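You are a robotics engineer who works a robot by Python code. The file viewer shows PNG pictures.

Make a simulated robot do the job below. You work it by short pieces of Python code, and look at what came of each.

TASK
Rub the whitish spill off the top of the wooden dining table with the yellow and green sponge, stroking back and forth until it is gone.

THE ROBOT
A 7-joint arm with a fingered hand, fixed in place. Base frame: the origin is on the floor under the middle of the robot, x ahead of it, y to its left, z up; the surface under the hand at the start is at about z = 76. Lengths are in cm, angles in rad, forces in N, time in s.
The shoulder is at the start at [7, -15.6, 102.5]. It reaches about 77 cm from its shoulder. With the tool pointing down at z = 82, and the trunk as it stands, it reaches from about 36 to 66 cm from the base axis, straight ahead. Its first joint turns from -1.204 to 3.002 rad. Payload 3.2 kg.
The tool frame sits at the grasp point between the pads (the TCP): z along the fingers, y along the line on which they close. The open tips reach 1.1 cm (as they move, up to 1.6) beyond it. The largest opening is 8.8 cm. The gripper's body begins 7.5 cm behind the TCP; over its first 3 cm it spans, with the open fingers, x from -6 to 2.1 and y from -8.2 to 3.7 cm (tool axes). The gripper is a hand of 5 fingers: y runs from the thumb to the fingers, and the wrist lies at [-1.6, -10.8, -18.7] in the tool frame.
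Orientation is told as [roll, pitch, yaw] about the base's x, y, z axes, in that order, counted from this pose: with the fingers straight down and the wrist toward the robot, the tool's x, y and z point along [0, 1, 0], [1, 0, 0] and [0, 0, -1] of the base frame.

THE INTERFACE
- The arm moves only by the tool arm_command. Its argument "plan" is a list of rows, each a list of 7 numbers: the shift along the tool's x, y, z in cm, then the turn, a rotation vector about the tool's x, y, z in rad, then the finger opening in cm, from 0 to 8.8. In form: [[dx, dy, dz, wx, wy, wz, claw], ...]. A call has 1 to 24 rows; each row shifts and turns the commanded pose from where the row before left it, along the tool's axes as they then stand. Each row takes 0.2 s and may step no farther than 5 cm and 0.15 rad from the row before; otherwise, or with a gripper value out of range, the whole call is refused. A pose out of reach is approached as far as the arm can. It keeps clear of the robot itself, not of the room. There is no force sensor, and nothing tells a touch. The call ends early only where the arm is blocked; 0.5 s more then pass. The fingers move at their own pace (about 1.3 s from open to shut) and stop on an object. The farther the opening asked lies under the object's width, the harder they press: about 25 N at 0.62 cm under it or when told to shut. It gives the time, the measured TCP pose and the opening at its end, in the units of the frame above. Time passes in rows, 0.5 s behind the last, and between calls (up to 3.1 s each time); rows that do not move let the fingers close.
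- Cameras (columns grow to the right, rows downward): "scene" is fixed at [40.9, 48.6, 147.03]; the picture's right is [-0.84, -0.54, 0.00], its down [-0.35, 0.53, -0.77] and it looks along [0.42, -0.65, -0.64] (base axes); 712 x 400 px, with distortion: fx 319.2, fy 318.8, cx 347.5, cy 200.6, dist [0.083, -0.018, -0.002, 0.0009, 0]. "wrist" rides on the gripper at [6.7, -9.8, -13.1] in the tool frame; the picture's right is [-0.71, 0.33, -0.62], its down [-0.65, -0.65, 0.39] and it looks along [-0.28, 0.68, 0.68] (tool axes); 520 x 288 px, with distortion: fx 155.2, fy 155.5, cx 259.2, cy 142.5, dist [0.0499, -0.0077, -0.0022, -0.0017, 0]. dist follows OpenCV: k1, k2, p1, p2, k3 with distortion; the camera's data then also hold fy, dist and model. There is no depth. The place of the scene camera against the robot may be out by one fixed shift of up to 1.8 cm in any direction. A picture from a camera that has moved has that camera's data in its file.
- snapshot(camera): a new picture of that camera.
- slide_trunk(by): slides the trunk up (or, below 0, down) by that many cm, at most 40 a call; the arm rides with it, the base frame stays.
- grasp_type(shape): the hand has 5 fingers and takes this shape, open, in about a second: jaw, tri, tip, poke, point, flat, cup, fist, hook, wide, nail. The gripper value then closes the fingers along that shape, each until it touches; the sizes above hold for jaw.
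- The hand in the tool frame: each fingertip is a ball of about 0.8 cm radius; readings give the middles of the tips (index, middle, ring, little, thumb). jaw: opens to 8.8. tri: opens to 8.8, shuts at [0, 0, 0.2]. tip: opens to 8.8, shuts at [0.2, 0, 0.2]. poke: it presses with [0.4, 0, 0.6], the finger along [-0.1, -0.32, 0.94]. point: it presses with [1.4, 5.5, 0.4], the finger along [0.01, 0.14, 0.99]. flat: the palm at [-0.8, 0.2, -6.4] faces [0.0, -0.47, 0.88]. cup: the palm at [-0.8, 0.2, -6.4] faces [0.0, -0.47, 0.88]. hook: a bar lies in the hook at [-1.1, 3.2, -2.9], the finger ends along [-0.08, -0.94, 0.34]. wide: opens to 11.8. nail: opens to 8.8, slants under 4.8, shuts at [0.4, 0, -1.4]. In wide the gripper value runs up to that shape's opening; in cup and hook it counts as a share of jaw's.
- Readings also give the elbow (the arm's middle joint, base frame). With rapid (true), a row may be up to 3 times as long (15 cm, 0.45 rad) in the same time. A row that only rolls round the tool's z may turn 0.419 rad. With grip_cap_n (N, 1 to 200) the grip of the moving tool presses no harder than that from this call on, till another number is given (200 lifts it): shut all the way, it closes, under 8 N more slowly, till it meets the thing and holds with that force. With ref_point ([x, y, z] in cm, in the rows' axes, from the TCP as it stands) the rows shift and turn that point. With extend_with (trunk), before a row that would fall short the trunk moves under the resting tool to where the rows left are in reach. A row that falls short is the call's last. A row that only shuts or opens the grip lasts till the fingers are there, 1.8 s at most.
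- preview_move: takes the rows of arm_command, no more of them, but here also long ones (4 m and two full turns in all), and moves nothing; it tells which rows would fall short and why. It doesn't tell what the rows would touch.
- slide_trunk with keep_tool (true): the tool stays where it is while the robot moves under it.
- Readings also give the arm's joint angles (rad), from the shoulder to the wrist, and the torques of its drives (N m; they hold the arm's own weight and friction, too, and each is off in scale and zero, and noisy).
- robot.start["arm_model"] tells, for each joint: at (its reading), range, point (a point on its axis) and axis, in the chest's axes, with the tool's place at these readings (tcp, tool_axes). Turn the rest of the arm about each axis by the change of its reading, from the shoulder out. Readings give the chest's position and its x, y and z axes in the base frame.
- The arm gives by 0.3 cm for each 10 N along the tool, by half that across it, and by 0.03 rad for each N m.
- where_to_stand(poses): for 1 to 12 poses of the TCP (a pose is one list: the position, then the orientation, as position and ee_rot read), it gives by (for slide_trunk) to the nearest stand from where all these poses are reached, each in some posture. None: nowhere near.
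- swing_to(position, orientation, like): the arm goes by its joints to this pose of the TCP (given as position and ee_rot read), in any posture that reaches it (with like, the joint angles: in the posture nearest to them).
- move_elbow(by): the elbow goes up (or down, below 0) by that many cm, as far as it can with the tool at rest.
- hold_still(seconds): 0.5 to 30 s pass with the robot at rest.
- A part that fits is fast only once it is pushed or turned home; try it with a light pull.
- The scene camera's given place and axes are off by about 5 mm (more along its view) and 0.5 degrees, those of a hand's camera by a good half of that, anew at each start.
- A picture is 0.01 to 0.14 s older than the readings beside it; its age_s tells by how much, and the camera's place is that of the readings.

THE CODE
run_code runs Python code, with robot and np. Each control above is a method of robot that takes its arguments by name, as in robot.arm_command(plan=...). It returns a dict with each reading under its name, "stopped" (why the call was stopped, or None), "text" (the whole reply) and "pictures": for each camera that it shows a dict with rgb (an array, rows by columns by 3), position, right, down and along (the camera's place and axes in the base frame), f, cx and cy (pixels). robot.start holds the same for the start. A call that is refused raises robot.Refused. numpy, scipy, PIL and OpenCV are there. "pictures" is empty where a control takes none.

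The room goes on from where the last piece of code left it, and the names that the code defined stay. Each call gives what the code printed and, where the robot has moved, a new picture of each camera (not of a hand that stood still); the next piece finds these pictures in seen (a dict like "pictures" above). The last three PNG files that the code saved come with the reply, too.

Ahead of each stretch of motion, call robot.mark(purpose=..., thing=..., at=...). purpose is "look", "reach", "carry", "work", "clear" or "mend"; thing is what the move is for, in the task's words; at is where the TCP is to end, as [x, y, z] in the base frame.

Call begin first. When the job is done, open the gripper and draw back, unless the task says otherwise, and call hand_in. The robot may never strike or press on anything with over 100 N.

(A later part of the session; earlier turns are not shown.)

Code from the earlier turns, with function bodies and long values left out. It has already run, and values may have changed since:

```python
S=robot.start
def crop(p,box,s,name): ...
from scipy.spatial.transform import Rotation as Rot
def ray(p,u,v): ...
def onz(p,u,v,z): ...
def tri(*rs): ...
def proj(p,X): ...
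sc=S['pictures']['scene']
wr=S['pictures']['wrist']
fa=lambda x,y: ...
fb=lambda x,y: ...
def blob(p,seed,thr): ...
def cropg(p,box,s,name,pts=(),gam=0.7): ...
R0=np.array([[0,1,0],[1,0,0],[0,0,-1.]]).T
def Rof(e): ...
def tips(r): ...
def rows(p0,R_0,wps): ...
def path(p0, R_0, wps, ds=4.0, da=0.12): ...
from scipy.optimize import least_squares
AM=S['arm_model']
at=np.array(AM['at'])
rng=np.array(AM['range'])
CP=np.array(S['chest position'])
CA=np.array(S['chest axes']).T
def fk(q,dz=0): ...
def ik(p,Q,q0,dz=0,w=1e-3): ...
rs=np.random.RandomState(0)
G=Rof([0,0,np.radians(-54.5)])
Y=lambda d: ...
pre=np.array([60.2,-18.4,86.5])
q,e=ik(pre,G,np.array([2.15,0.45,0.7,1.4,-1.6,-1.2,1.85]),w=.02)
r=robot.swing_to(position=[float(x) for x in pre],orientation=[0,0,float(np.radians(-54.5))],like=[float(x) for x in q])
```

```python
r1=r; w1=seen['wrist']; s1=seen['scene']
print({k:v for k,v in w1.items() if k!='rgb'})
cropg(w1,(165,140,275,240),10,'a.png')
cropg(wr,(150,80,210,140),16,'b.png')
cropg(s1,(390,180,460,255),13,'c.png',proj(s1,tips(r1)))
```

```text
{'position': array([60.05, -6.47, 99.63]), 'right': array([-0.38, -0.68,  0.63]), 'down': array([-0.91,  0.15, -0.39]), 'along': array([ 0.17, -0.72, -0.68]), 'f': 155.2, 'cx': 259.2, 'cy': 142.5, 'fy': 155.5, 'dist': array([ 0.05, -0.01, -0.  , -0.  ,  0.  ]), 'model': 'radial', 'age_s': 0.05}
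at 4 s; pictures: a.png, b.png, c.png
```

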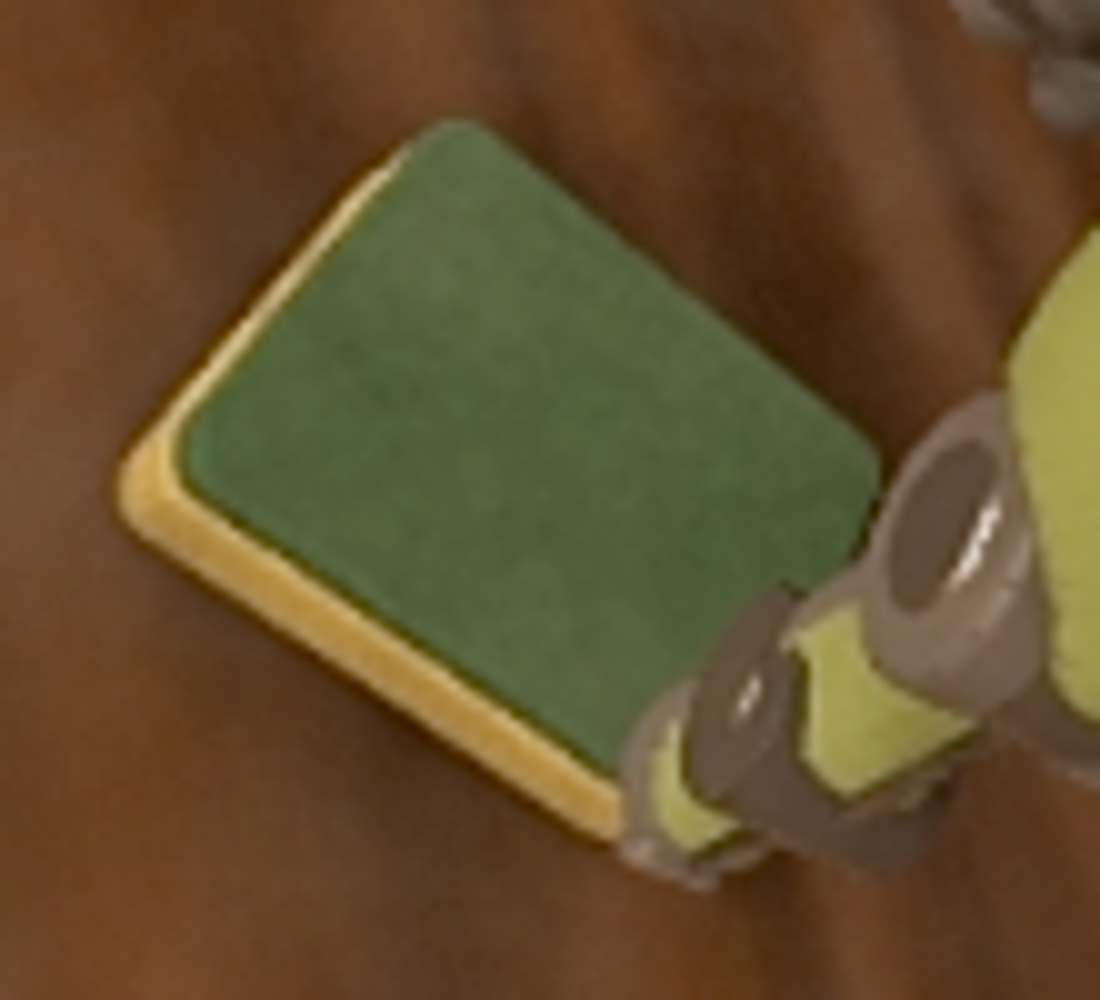

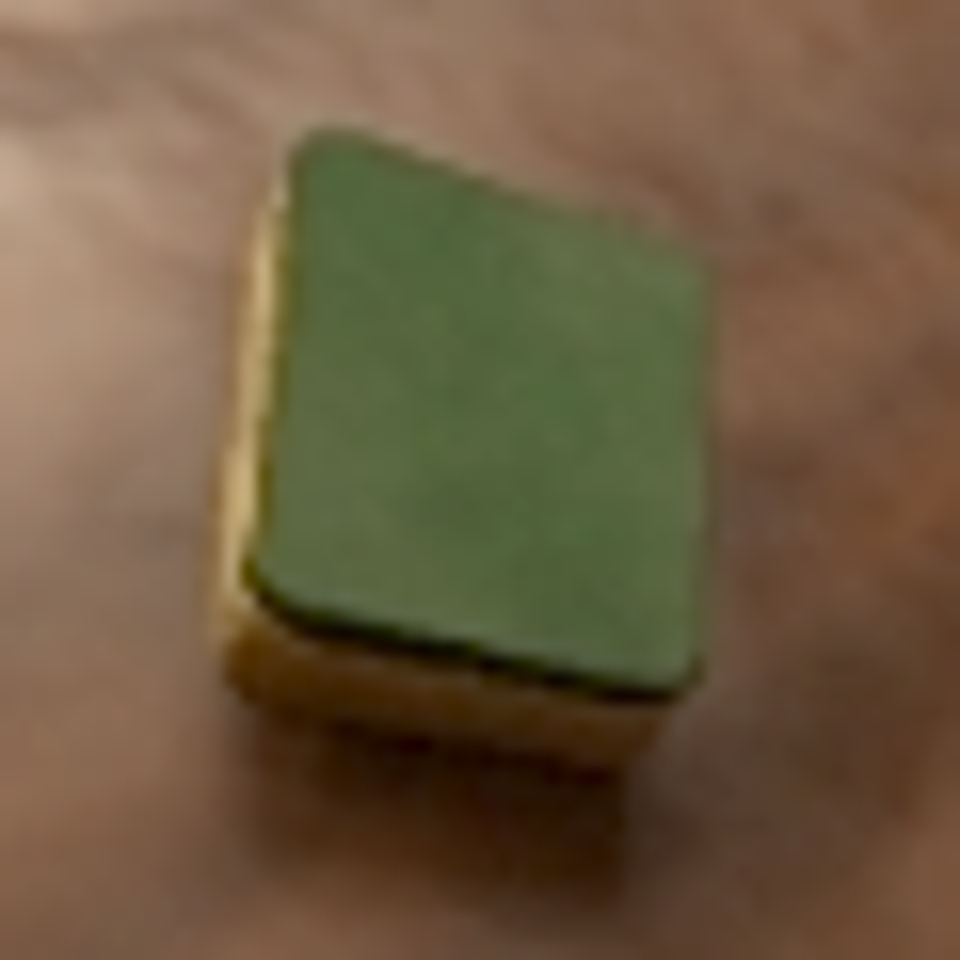

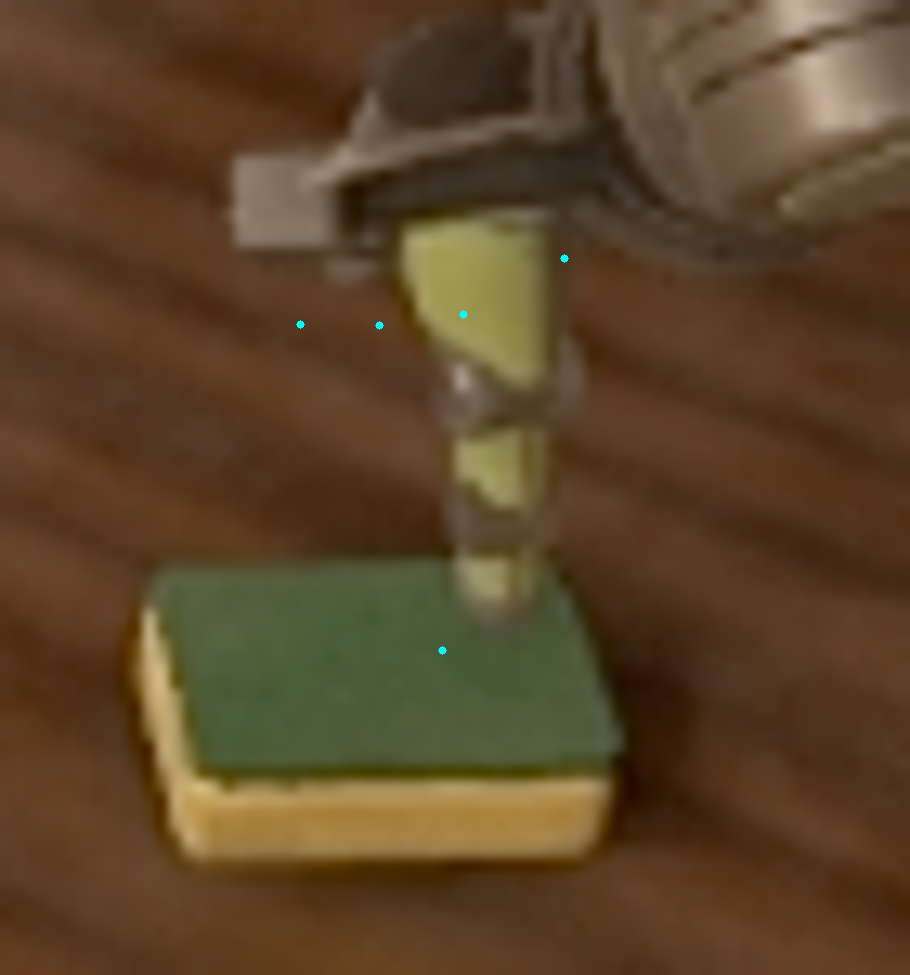

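```python
cropg(w1,(230,15,310,105),11,'a.png')
cropg(w1,(285,185,345,250),14,'b.png')
cropg(sc,(345,135,415,185),14,'c.png')
f1=lambda x,y:(165+(x+.5)/10-.5,140+(y+.5)/10-.5)
f0=lambda x,y:(150+(x+.5)/16-.5,80+(y+.5)/16-.5)
fs=lambda x,y:(390+(x+.5)/13-.5,180+(y+.5)/13-.5)
def adj(p,d):
    # d: shift(3) and turn(3), in the camera's own axes
    M=np.array([p['right'],p['down'],p['along']]).T
    M2=M@Rot.from_rotvec(d[3:]).as_matrix()
    o=dict(p);o['position']=np.array(p['position'])+M@d[:3];o['right'],o['down'],o['along']=M2.T
    return o
# edges: (view, axis, sign, level, pixels)   axis 0: along the long side, 1: along tool y
E=[('w1',1,+1,'t',[f1(520,153),f1(690,292),f1(850,425)]),
   ('w1',0,+1,'t',[f1(390,183),f1(300,292),f1(215,400)]),
   ('w1',1,-1,'t',[f1(235,505),f1(420,630),f1(600,752)]),
   ('w1',0,-1,'t',[f1(868,525),f1(850,555)]),
   ('w1',1,-1,'b',[f1(170,553),f1(370,690),f1(560,818)]),
   ('w0',0,+1,'t',[f0(400,143),f0(520,188),f0(650,232)]),
   ('w0',1,+1,'t',[f0(712,320),f0(706,480),f0(700,630)]),
   ('w0',0,-1,'t',[f0(330,607),f0(480,644),f0(630,681)]),
   ('w0',1,-1,'t',[f0(292,220),f0(280,380),f0(265,530)]),
   ('w0',0,-1,'b',[f0(320,718),f0(450,747),f0(580,775)]),
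   ('s',1,+1,'t',[fs(200,565),fs(330,561),fs(430,559)]),
   ('s',0,-1,'t',[fs(572,605),fs(595,665),fs(612,715)]),
   ('s',0,+1,'t',[fs(163,620),fs(183,680),fs(200,735)]),
   ('s',1,-1,'t',[fs(260,762),fs(420,757),fs(570,752)]),
   ('s',1,-1,'b',[fs(240,863),fs(400,861),fs(550,858)])]
m=blob(w1,(314,218),75);vs,us=np.nonzero(m);print(len(us),us.mean(),vs.mean());spw1=(us.mean(),vs.mean())
T0=tips(S);T1=tips(r1)
fsa=lambda x,y:(490+(x+.5)/10-.5,100+(y+.5)/10-.5)
fwb=lambda x,y:(200+(x+.5)/7-.5,100+(y+.5)/7-.5)
def res(x,use_tips=True,zp=True):
    cx,cy,a,L,W,zt,zb,sx,sy=x[:9]
    C={'w0':adj(wr,x[9:15]),'w1':adj(w1,x[9:15]),'s':adj(sc,x[15:21])}
    ax=[np.array([np.cos(a),np.sin(a),0]),np.array([np.sin(a),-np.cos(a),0])];H=[L/2,W/2]
    o=[]
    for v,k,sg,lv,px in E:
        z=zt if lv=='t' else zb+.1
        c=np.array([cx,cy,z])+sg*(H[k]-(0.1 if lv=='b' else 0))*ax[k]
        P=proj(C[v],[c-2*ax[1-k],c+2*ax[1-k]]);d=(P[1]-P[0]);d/=np.linalg.norm(d)
        for u in px: o.append((d[0]*(u[1]-P[0][1])-d[1]*(u[0]-P[0][0]))/.6)
    for v,u in(('s',(490.14,216.83)),('w0',(206.99,202.66)),('w1',spw1)):
        o+=list((proj(C[v],[sx,sy,zb])[0]-u)/.7)
    if use_tips:
        o+=list((proj(C['s'],T0[4])[0]-fsa(622,578))/1.)+list((proj(C['s'],T0[0])[0]-fsa(160,478))/1.)+list((proj(C['s'],T1[4])[0]-fs(497,585))/1.)
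        o+=list((proj(C['w0'],T0[0])[0]-fwb(457,275))/1.5)+list((proj(C['w0'],T0[1])[0]-fwb(512,338))/1.5)+list((proj(C['w0'],T0[4])[0]-fwb(243,835))/2)
    o+=list(x[9:12]/.25)+list(x[12:15]/.005)+list(x[15:18]/1.3)+list(x[18:21]/.007)
    if zp:o.append((zb-76)/.6)
    return np.array(o)
x0=np.r_[60,-18.5,.61,9.2,6.5,79,76,45,-39,np.zeros(12)]
for ut in(True,False):
  for zp in (True,False):
    s=least_squares(res,x0,args=(ut,zp));sd=np.sqrt(np.diag(np.linalg.inv(s.jac.T@s.jac)))
    print(s.x[:9],np.degrees(s.x[2]),sd[:9],s.x[9:12],np.degrees(s.x[12:15]),s.x[15:18],np.degrees(s.x[18:]),s.cost)
    if ut and zp: X=s.x
```

```text
417 313.1966426858513 219.30935251798562
[ 60.43 -18.09   0.62   9.2    6.29  79.11  75.55  45.18 -39.13] 35.280552515271935 [0.09 0.11 0.01 0.08 0.07 0.16 0.18 0.15 0.2 ] [ 0.17 -0.27 -0.2 ] [ 0.24 -0.22 -0.09] [-0.47  1.19  0.53] [-0.13 -0.28  0.34] 6.381319245063054
[ 60.42 -18.1    0.62   9.2    6.29  79.08  75.51  45.17 -39.15] 35.27529000907006 [0.09 0.11 0.01 0.08 0.07 0.17 0.19 0.15 0.2 ] [ 0.16 -0.27 -0.18] [ 0.22 -0.23 -0.1 ] [-0.47  1.18  0.5 ] [-0.15 -0.28  0.33] 6.078141281373569
[ 60.5  -18.07   0.61   9.18   6.28  78.98  75.43  45.27 -39.06] 35.21668674600972 [0.14 0.14 0.01 0.09 0.08 0.3  0.31 0.22 0.21] [-0.   -0.27 -0.08] [ 0.24 -0.13 -0.03] [-0.56  1.24  1.01] [-0.21 -0.24  0.19] 5.11330867950717
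[ 60.47 -18.04   0.61   9.21   6.29  78.79  75.22  45.19 -39.08] 35.18870098802467 [0.15 0.15 0.01 0.1  0.08 0.34 0.37 0.23 0.22] [-0.08 -0.2  -0.05] [ 0.19 -0.18 -0.02] [-0.6   1.36  0.89] [-0.23 -0.24  0.21] 4.500517166491632
at 4 s; pictures: a.png, b.png, c.png
```

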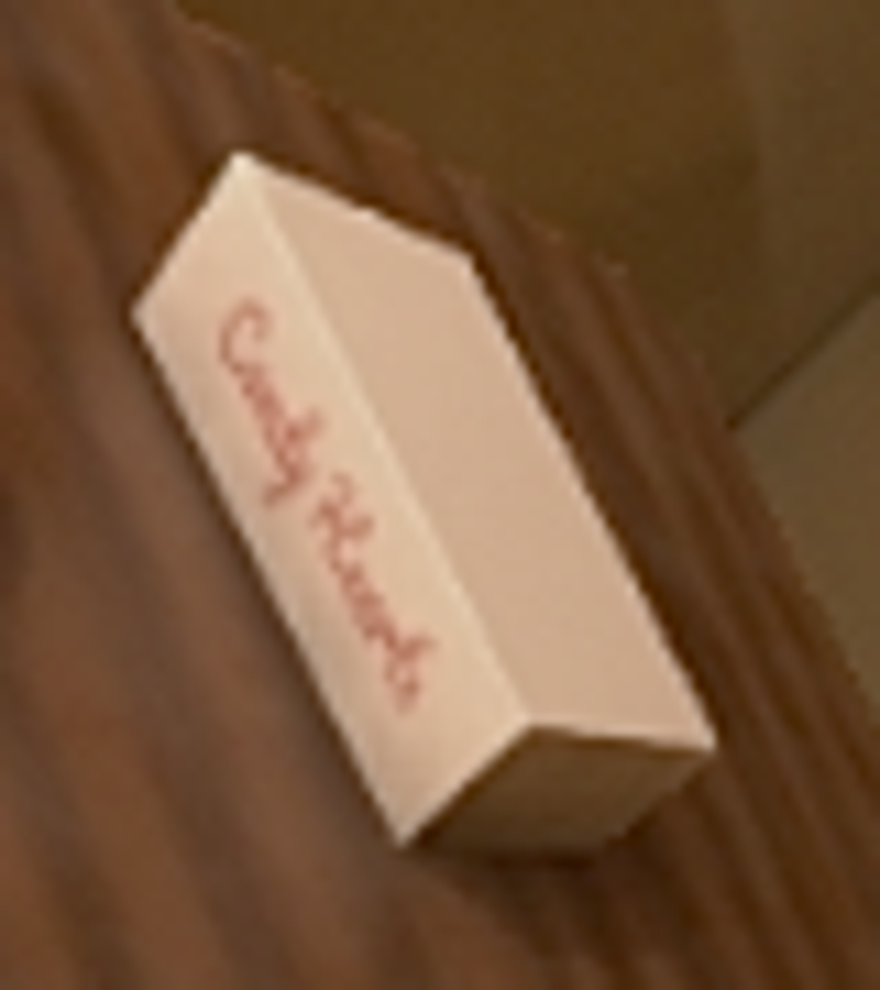

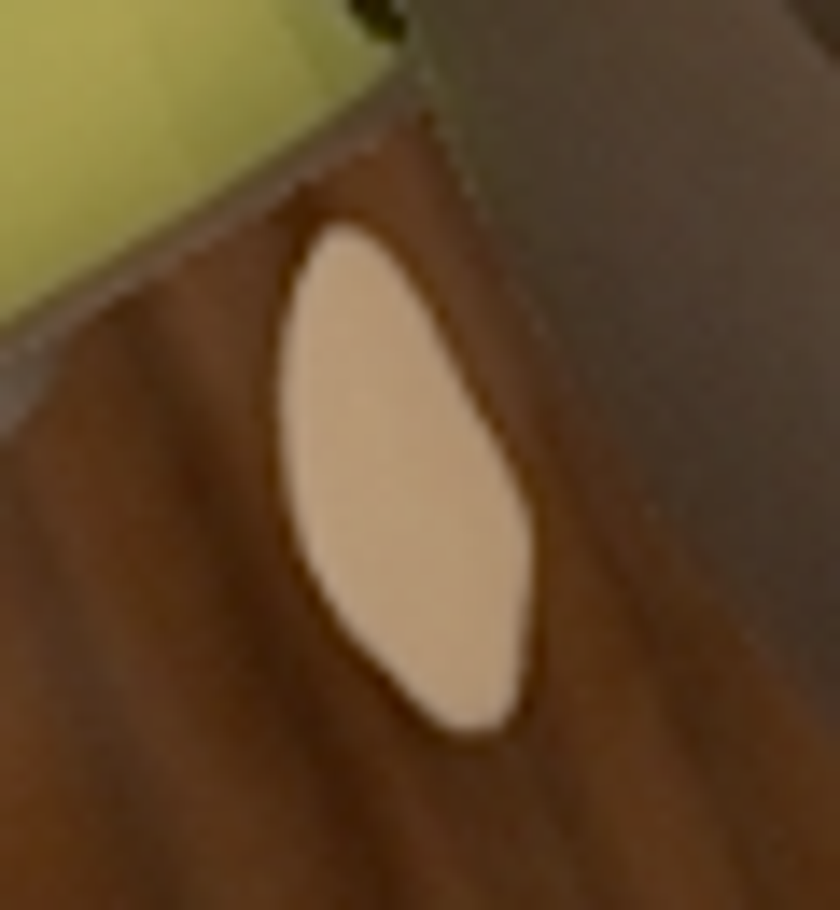

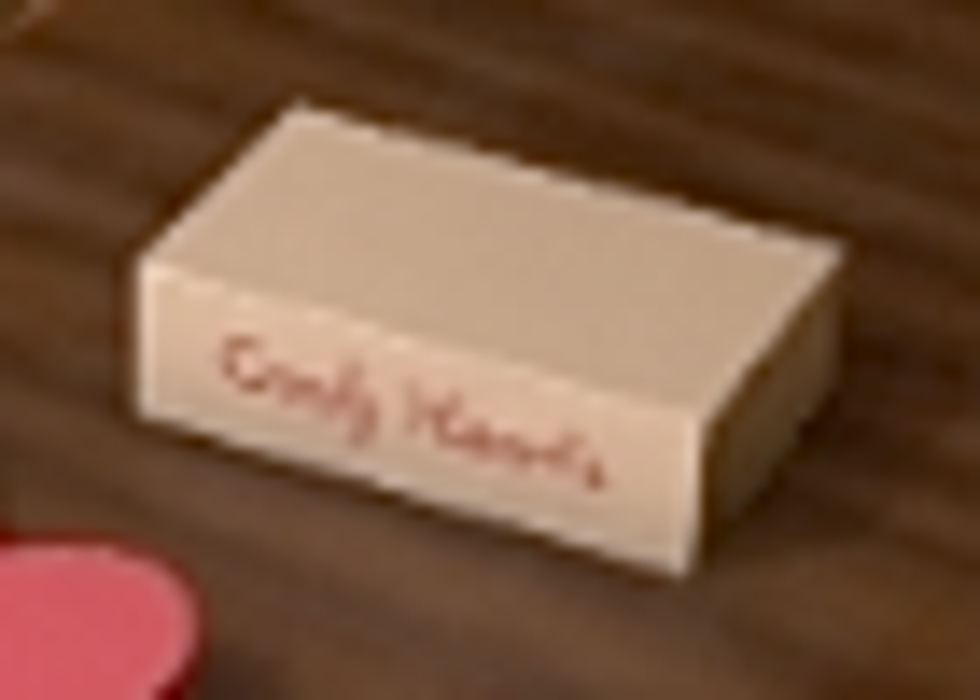

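```python
G=Y(-54.7)
cur_p=np.array([60.28,-18.37,86.5]);cur_R=Y(-54.5)
gp=np.array([60.75,-17.87,77.9])
def go(wps,**kw):
    global cur_p,cur_R
    pl=rows(cur_p,cur_R,wps)
    r=robot.arm_command(plan=pl,**kw)
    cur_p=np.array(wps[-1][0],float);cur_R=wps[-1][1]
    print(r['text']);print('aim',cur_p,'stopped',r['stopped'])
    return r
robot.mark(purpose='reach',thing='yellow and green sponge',at=[float(x) for x in gp])
r2=go([([60.55,-18.08,84.8],G,8.8),([60.72,-17.9,82.3],G,8.8),([60.75,-17.87,80.0],G,8.8),([60.75,-17.87,78.5],G,8.8),(gp,G,8.8),(gp,G,0)])
```

```text
clock: 7.1
position: [60.79, -17.84, 77.85]
ee_rot: [-0.004, 0.0, -0.952]
finger_gap: 6.59
shape: jaw
fingertips: [[0.9, 4.98, -0.09], [-0.99, 3.16, 0.43], [-2.8, 3.0, 0.01], [-4.56, 4.09, -1.73], [0.12, -4.01, 0.3]]
joint angles: [2.009, 0.368, 0.665, 1.339, -1.639, -1.136, 1.89]
joint torques: [16.06, -0.48, 5.03, -3.23, -0.79, -0.31, 0.06]
elbow: [29.43, -23.0, 110.63]
joints allow a turn about the tool's z of: [0.698, -1.047]
trunk travel left (down, up): [-65.0, 19.0]
chest position: [0.12, -0.04, 102.59]
chest axes: [[1.0, 0.0, -0.0011], [0.0, 1.0, 0.001], [0.0011, -0.001, 1.0]]
aim [ 60.75 -17.87  77.9 ] stopped None
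at 7 s; pictures: scene, wrist
```

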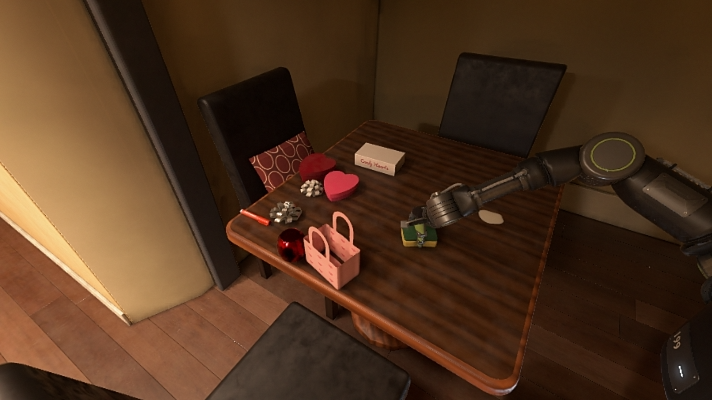

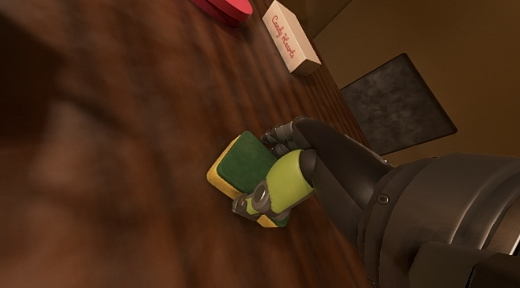

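```python
w2=seen['wrist'];s2=seen['scene']
def box(cx,cy,a,L,W,zt,zb):
    ax=[np.array([np.cos(a),np.sin(a),0]),np.array([np.sin(a),-np.cos(a),0])]
    return np.array([np.array([cx,cy,z])+i*L/2*ax[0]+j*W/2*ax[1] for z in(zt,zb) for i,j in((1,1),(1,-1),(-1,-1),(-1,1))])
B=box(*X[:7])
cropg(w2,(195,110,325,240),8,'a.png',np.r_[proj(adj(w2,X[9:15]),B),proj(adj(w2,X[9:15]),tips(r2))],gam=.55)
cropg(s2,(390,190,460,255),13,'c.png',proj(adj(s2,X[15:]),tips(r2)))
cropg(w1,(195,110,325,240),8,'b.png',gam=.55)
```

```text
at 7 s; pictures: a.png, c.png, b.png
```

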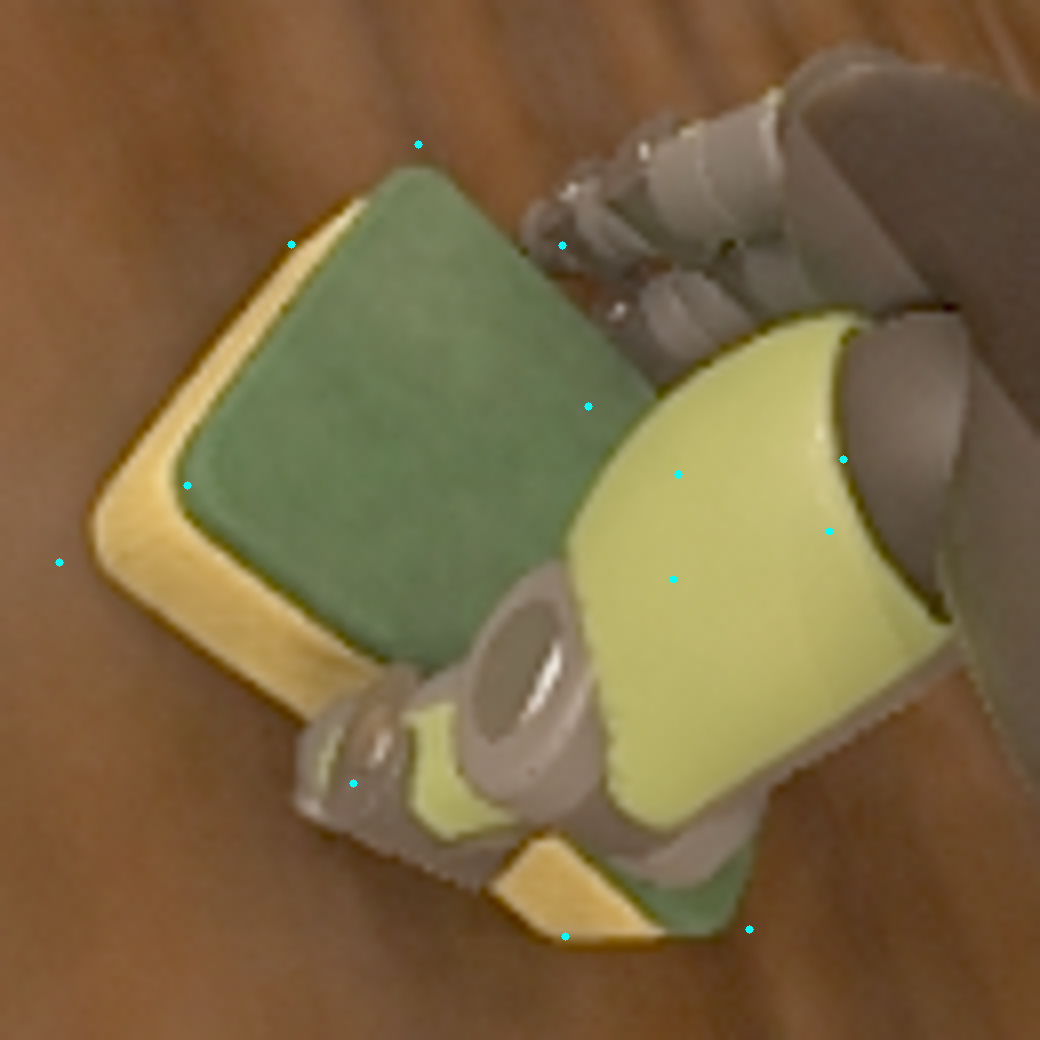

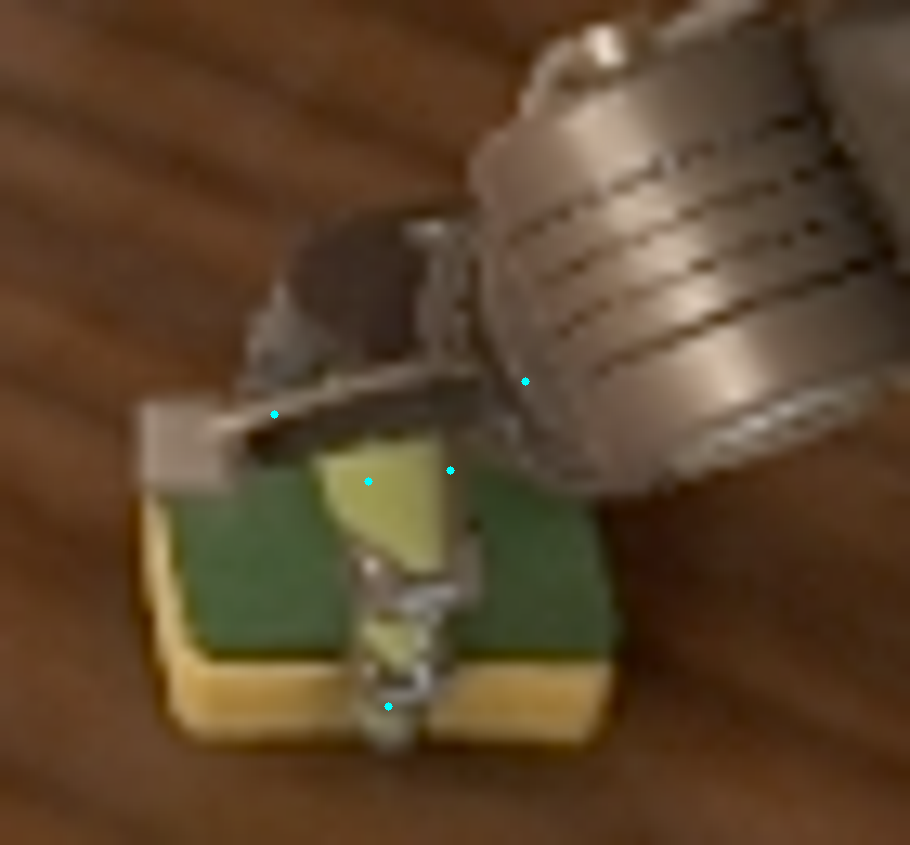

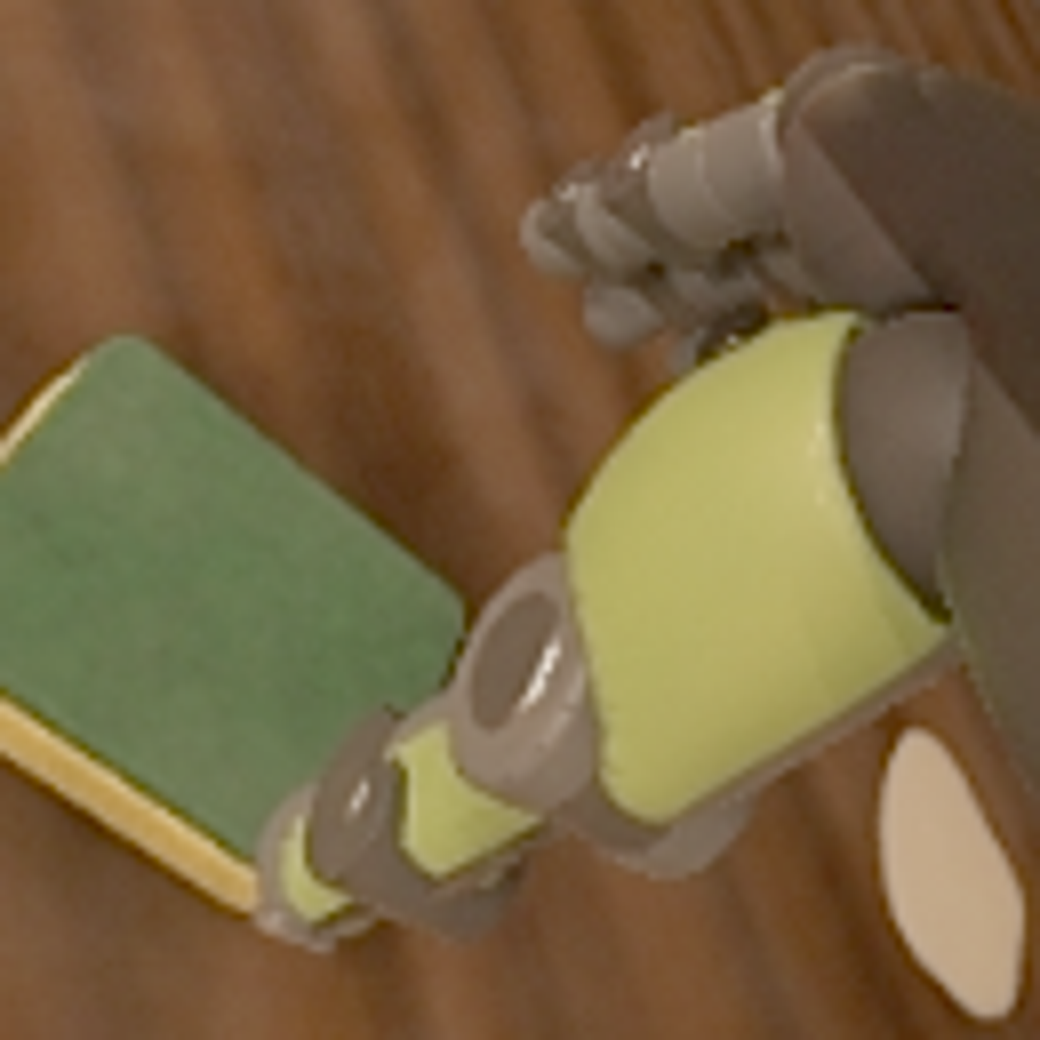

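```python
rr=robot.snapshot(camera='wrist');print(rr['text'])
w2b=rr['pictures']['wrist']
cropg(w2b,(195,110,325,240),8,'a.png',gam=.55)
```

```text
taken
at 7 s; pictures: a.png
```

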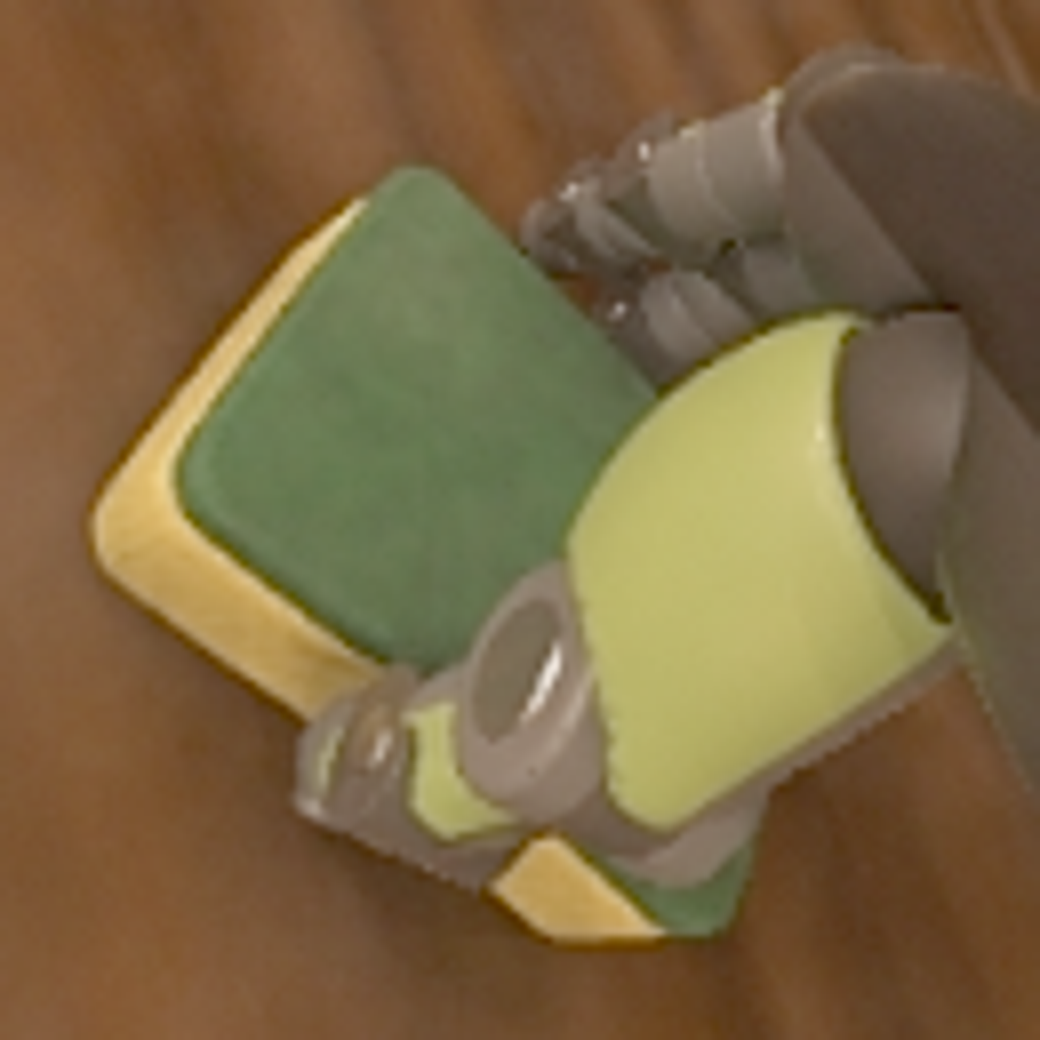

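```python
ZT=X[6]
c0=adj(wr,X[9:15]);m=blob(wr,(208,203),75);vs,us=np.nonzero(m)
SP=np.array([onz(c0,u,v,ZT) for u,v in zip(us,vs)])
for yd in(-54.7,-40,-30,-15,0):
    Q=Y(yd);a=SP@Q[:,0];b=SP@Q[:,1]
    c=(a.min()+a.max())/2*Q[:,0]+(b.min()+b.max())/2*Q[:,1]
    t=c+0.4*Q[:,0]+0.3*Q[:,1]
    w=[([gp[0],gp[1],80.5],G,0),(t-5.5*Q[:,1]+[0,0,80.5],Q,0),(t-5.5*Q[:,1]+[0,0,77.5],Q,0),(t+5.5*Q[:,1]+[0,0,77.5],Q,0),(t-5.5*Q[:,1]+[0,0,77.5],Q,0)]
    pl=path(cur_p,cur_R,w)
    q=np.array(r2['joint angles'])
    for k in (1,3):
        q,e=ik(np.array(w[k][0]),Q,q,w=.02);print('    ',q,fk(q)[2][3])
    print(yd,round(np.ptp(a),1),round(np.ptp(b),1),c,len(pl),robot.preview_move(plan=pl)['text'].split('\n')[0])
```

```text
[ 2.11  1.65  0.93  2.2  -2.31 -1.49  1.56] [  8.11 -40.58 101.16]
     [ 2.02  1.46  0.9   1.72 -2.21 -1.16  1.41] [ 12.25 -40.09 103.04]
-54.7 6.7 6.4 [ 45.42 -39.3    0.  ] 15 every row is in reach
     [ 1.97  1.83  1.1   2.24 -2.3  -1.31  1.22] [  3.9  -40.29  99.77]
     [ 1.89  1.51  1.05  1.71 -2.17 -1.01  1.13] [ 11.34 -40.27 102.41]
-40 6.7 7.2 [ 45.5  -39.33   0.  ] 15 every row is in reach
     [ 1.91  1.92  1.17  2.24 -2.23 -1.17  0.97] [  1.66 -39.85  99.41]
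     [ 1.83  1.52  1.11  1.7  -2.1  -0.92  0.92] [ 10.96 -40.33 102.23]
-30 6.7 7.4 [ 45.55 -39.3    0.  ] 15 every row is in reach
     [ 1.88  2.01  1.22  2.18 -2.03 -1.01  0.54] [ -0.35 -39.27  99.12]
     [ 1.79  1.53  1.15  1.67 -1.92 -0.8   0.57] [ 10.73 -40.37 102.14]
-15 6.5 7.6 [ 45.62 -39.16   0.  ] 16 every row is in reach
     [ 1.94  2.04  1.2   2.06 -1.77 -0.97  0.07] [ -0.78 -39.02  98.37]
     [ 1.83  1.53  1.12  1.64 -1.67 -0.73  0.15] [ 10.79 -40.36 102.18]
0 6.0 7.6 [ 45.55 -38.91   0.  ] 16 every row is in reach
at 7 s; pictures: scene, wrist
```

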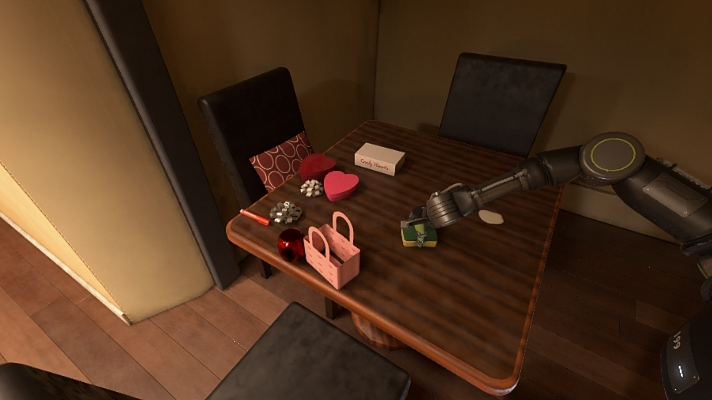

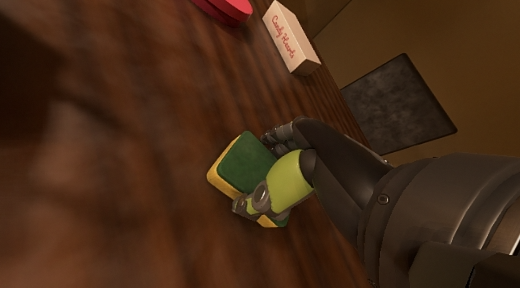

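```python
tx,ty=G[:,0],G[:,1]
C=np.array([45.42,-39.3,0]); Tc=C+0.4*tx+0.3*ty
st=Tc-6.3*ty
def P(p,z): return np.array([p[0],p[1],z])
robot.mark(purpose='carry',thing='yellow and green sponge',at=[float(x) for x in P(st,79.0)])
w=[(P(gp,78.7),G,0)]
for s,z in((0.02,80.2),(0.1,81.2),(0.24,81.6),(0.41,81.7),(0.58,81.6),(0.75,81.3),(0.89,80.7),(0.97,79.9),(1,79.2)):
    w.append((P(gp+(st-gp)*s,z),G,0))
r3=go(w)
```

```text
clock: 10.6
position: [42.36, -34.21, 79.08]
ee_rot: [-0.001, 0.004, -0.954]
finger_gap: 1.54
shape: jaw
fingertips: [[0.84, 2.05, 0.39], [-0.82, 0.77, 0.71], [-2.79, 0.7, 0.16], [-4.53, 0.62, -1.2], [0.29, -2.03, 0.08]]
joint angles: [2.911, 0.796, -0.216, 2.215, -1.972, -0.883, 2.011]
joint torques: [7.59, -8.19, 5.22, -2.69, -0.52, -0.55, 0.01]
elbow: [13.37, -33.66, 118.3]
joints allow a turn about the tool's z of: [2.793, -0.698]
trunk travel left (down, up): [-65.0, 19.0]
chest position: [-0.03, -0.11, 102.48]
chest axes: [[1.0, 0.0, -0.0003], [0.0, 1.0, 0.0017], [0.0003, -0.0017, 1.0]]
aim [ 42.28 -34.17  79.2 ] stopped None
at 11 s; pictures: scene, wrist
```

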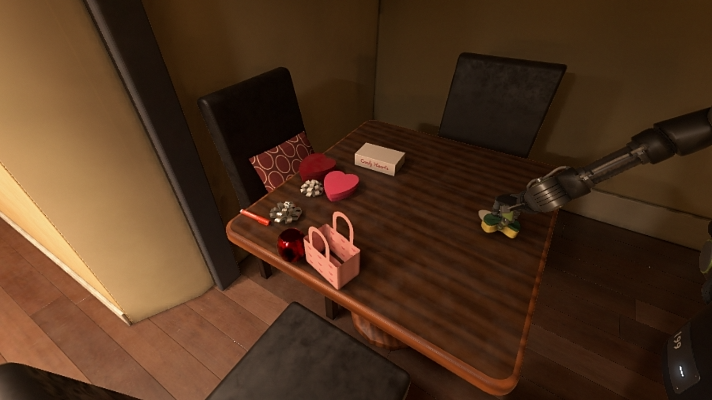

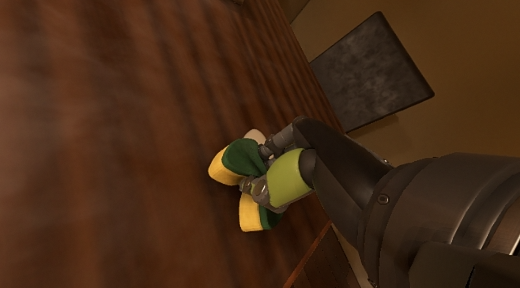

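```python
w3=seen['wrist'];s3=seen['scene']
cropg(w3,(195,110,325,240),8,'a.png',gam=.55)
cropg(s3,(465,180,545,255),13,'c.png',gam=.6)
```

```text
at 11 s; pictures: a.png, c.png
```

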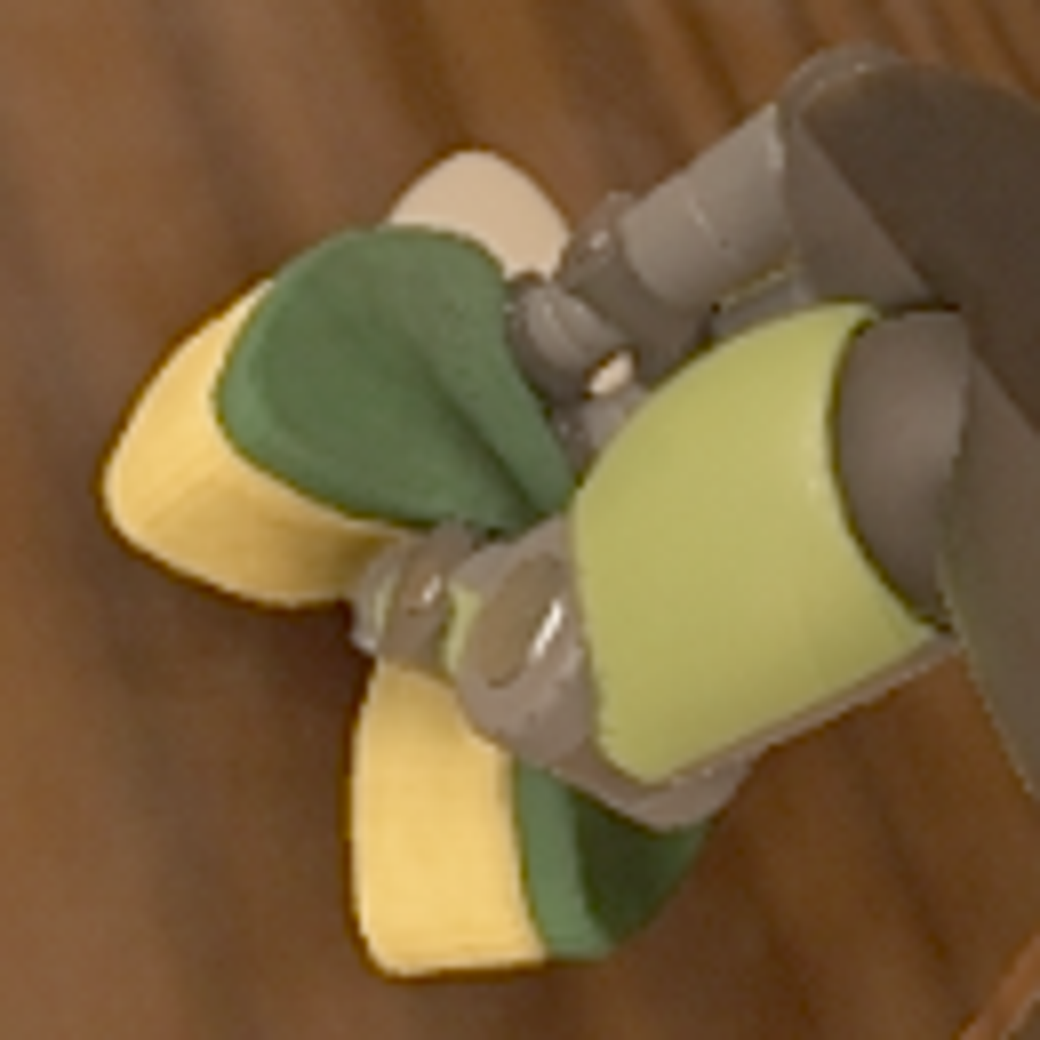

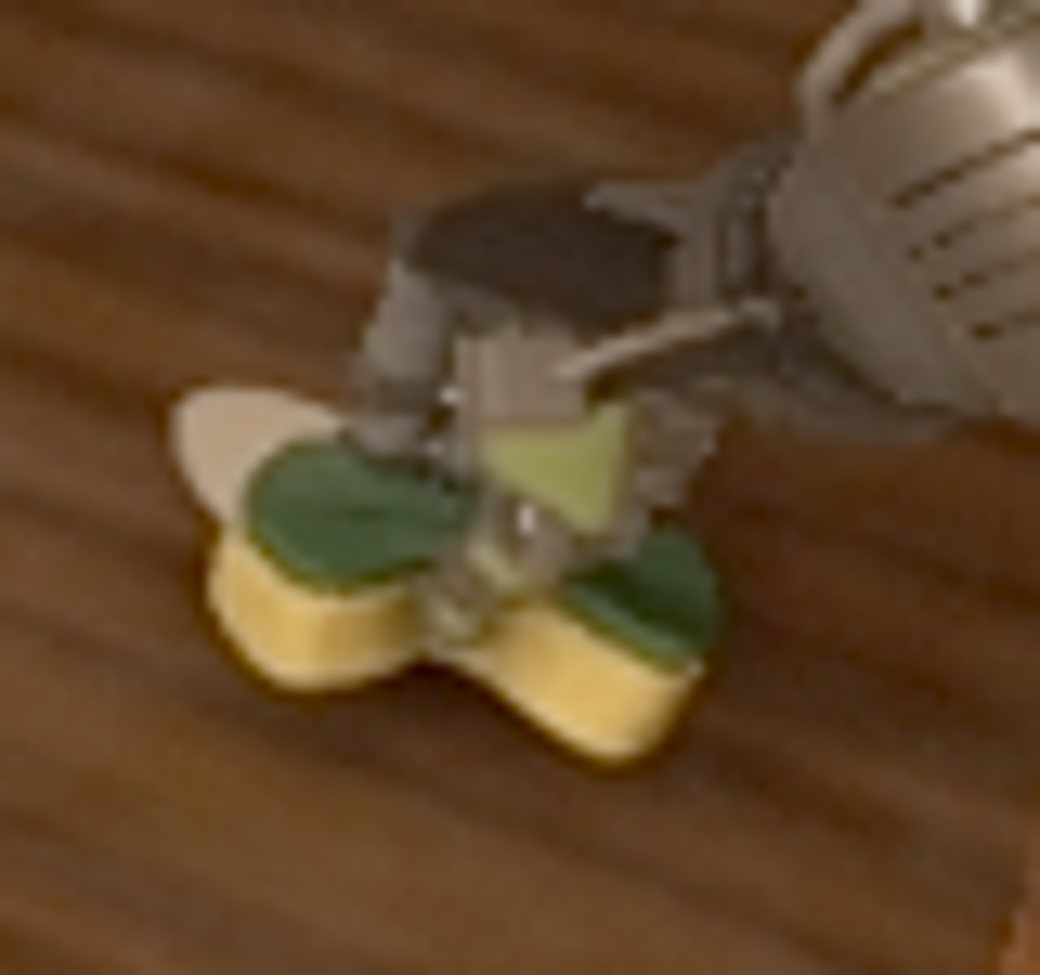

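```python
robot.mark(purpose='work',thing='whitish spill',at=[float(x) for x in P(st,77.6)])
r4=go([(P(st,78.7),G,2.6),(P(st,78.2),G,3.4),(P(st,77.85),G,4.0),(P(st,77.6),G,4.0)])
```

```text
clock: 12.2
position: [42.25, -34.21, 77.62]
ee_rot: [-0.001, 0.004, -0.954]
finger_gap: 4.79
shape: jaw
fingertips: [[0.93, 3.17, 0.35], [-1.09, 3.32, 0.23], [-2.63, 3.33, -0.05], [-4.41, 2.95, -1.21], [-0.11, -3.31, 0.17]]
joint angles: [2.848, 0.815, -0.201, 2.203, -2.028, -0.88, 2.061]
joint torques: [6.87, -7.67, 4.11, -2.42, -0.66, -0.52, 0.02]
elbow: [14.45, -33.85, 117.7]
joints allow a turn about the tool's z of: [2.793, -0.698]
trunk travel left (down, up): [-65.0, 19.0]
chest position: [0.0, -0.17, 102.46]
chest axes: [[1.0, 0.0, 0.0002], [0.0, 1.0, 0.0011], [-0.0002, -0.0011, 1.0]]
aim [ 42.28 -34.17  77.6 ] stopped None
at 13 s; pictures: scene, wrist
```

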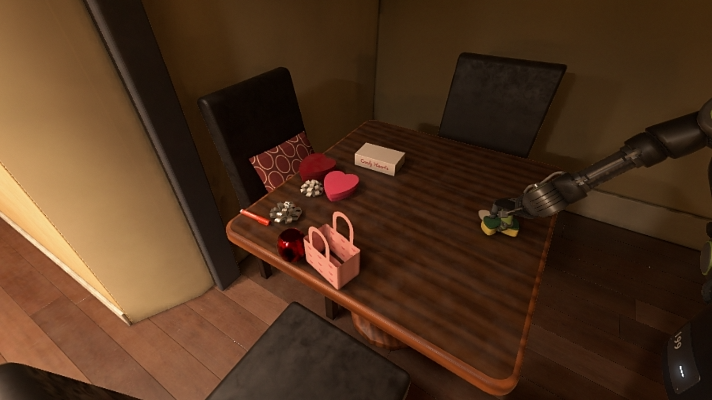

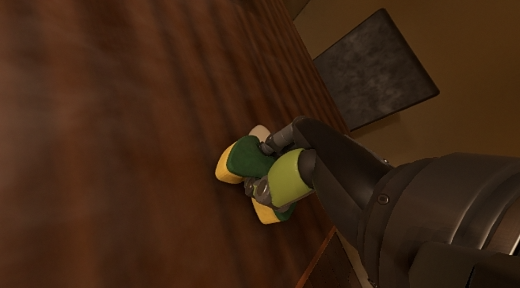

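```python
w4=seen['wrist'];s4=seen['scene']
cropg(w4,(195,110,325,240),8,'a.png',gam=.55)
cropg(s4,(465,180,545,255),13,'c.png',gam=.6)
```

```text
at 13 s; pictures: a.png, c.png
```

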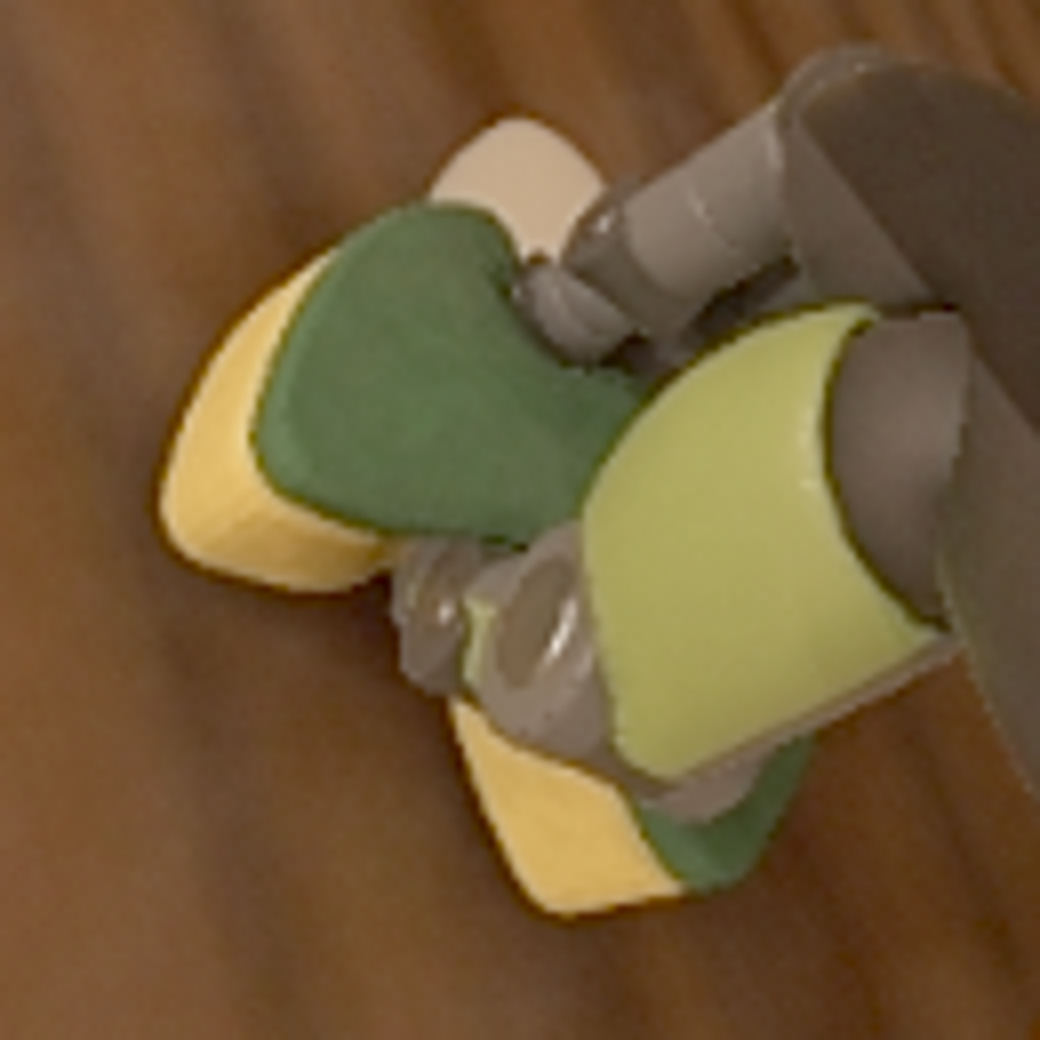

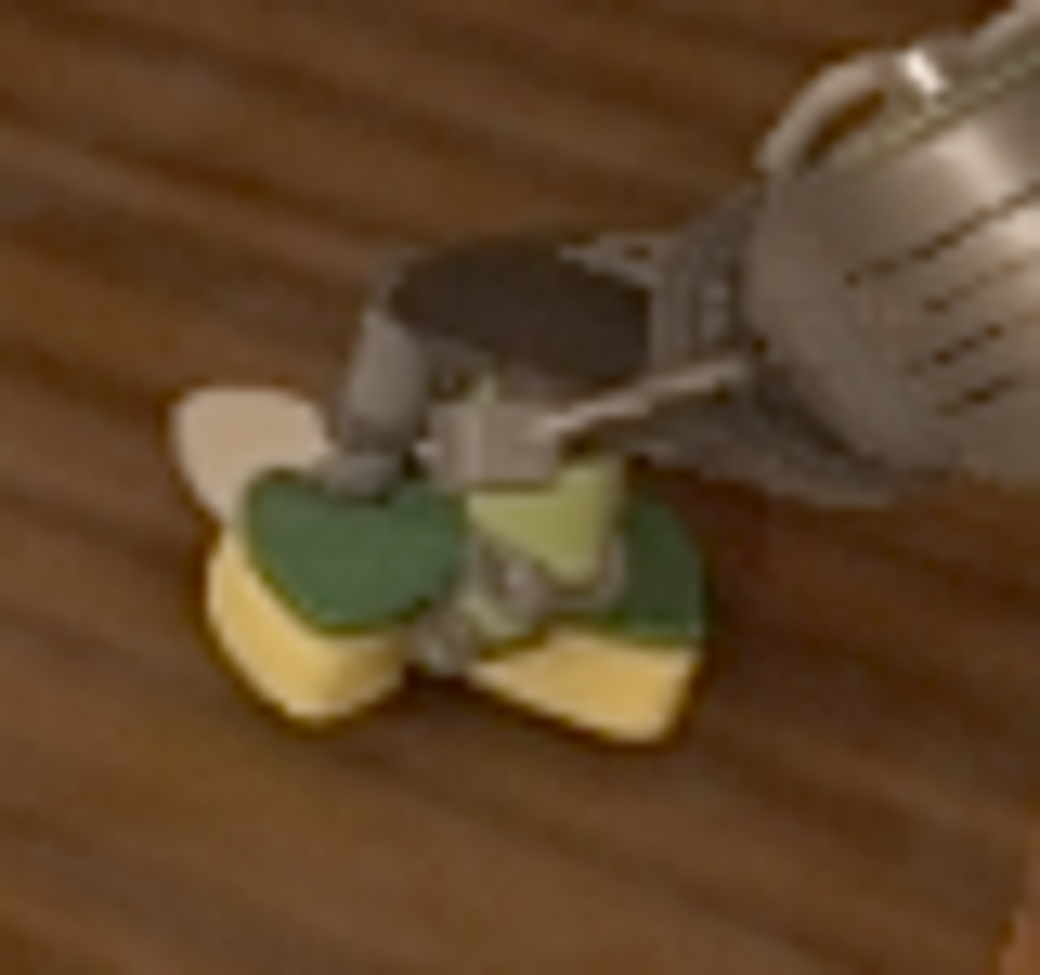

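```python
def tipsnow(r):
    pv=robot.preview_move(plan=[[0,0,0,0,0,0,4.0]])
    T=np.array(pv['fingertips at the last pose, as now bent (base frame)'])
    return T,(T-cur_p)@cur_R
T,Tt=tipsnow(r4);print(T,Tt)
ww=robot.snapshot(camera='wrist')['pictures']['wrist']
cropg(ww,(195,110,325,240),8,'a.png',proj(adj(ww,X[9:15]),T),gam=.55)
```

```text
[[ 44.4 -35.7  77.3]
 [ 43.  -37.1  77.3]
 [ 41.4 -37.7  77.5]
 [ 39.9 -38.5  78.8]
 [ 40.7 -32.   77.3]] [[ 0.85  2.47  0.3 ]
 [-1.1   2.81  0.3 ]
 [-2.76  2.37  0.1 ]
 [-4.44  2.16 -1.2 ]
 [-0.03 -2.69  0.3 ]]
at 13 s; pictures: scene, wrist, a.png
```

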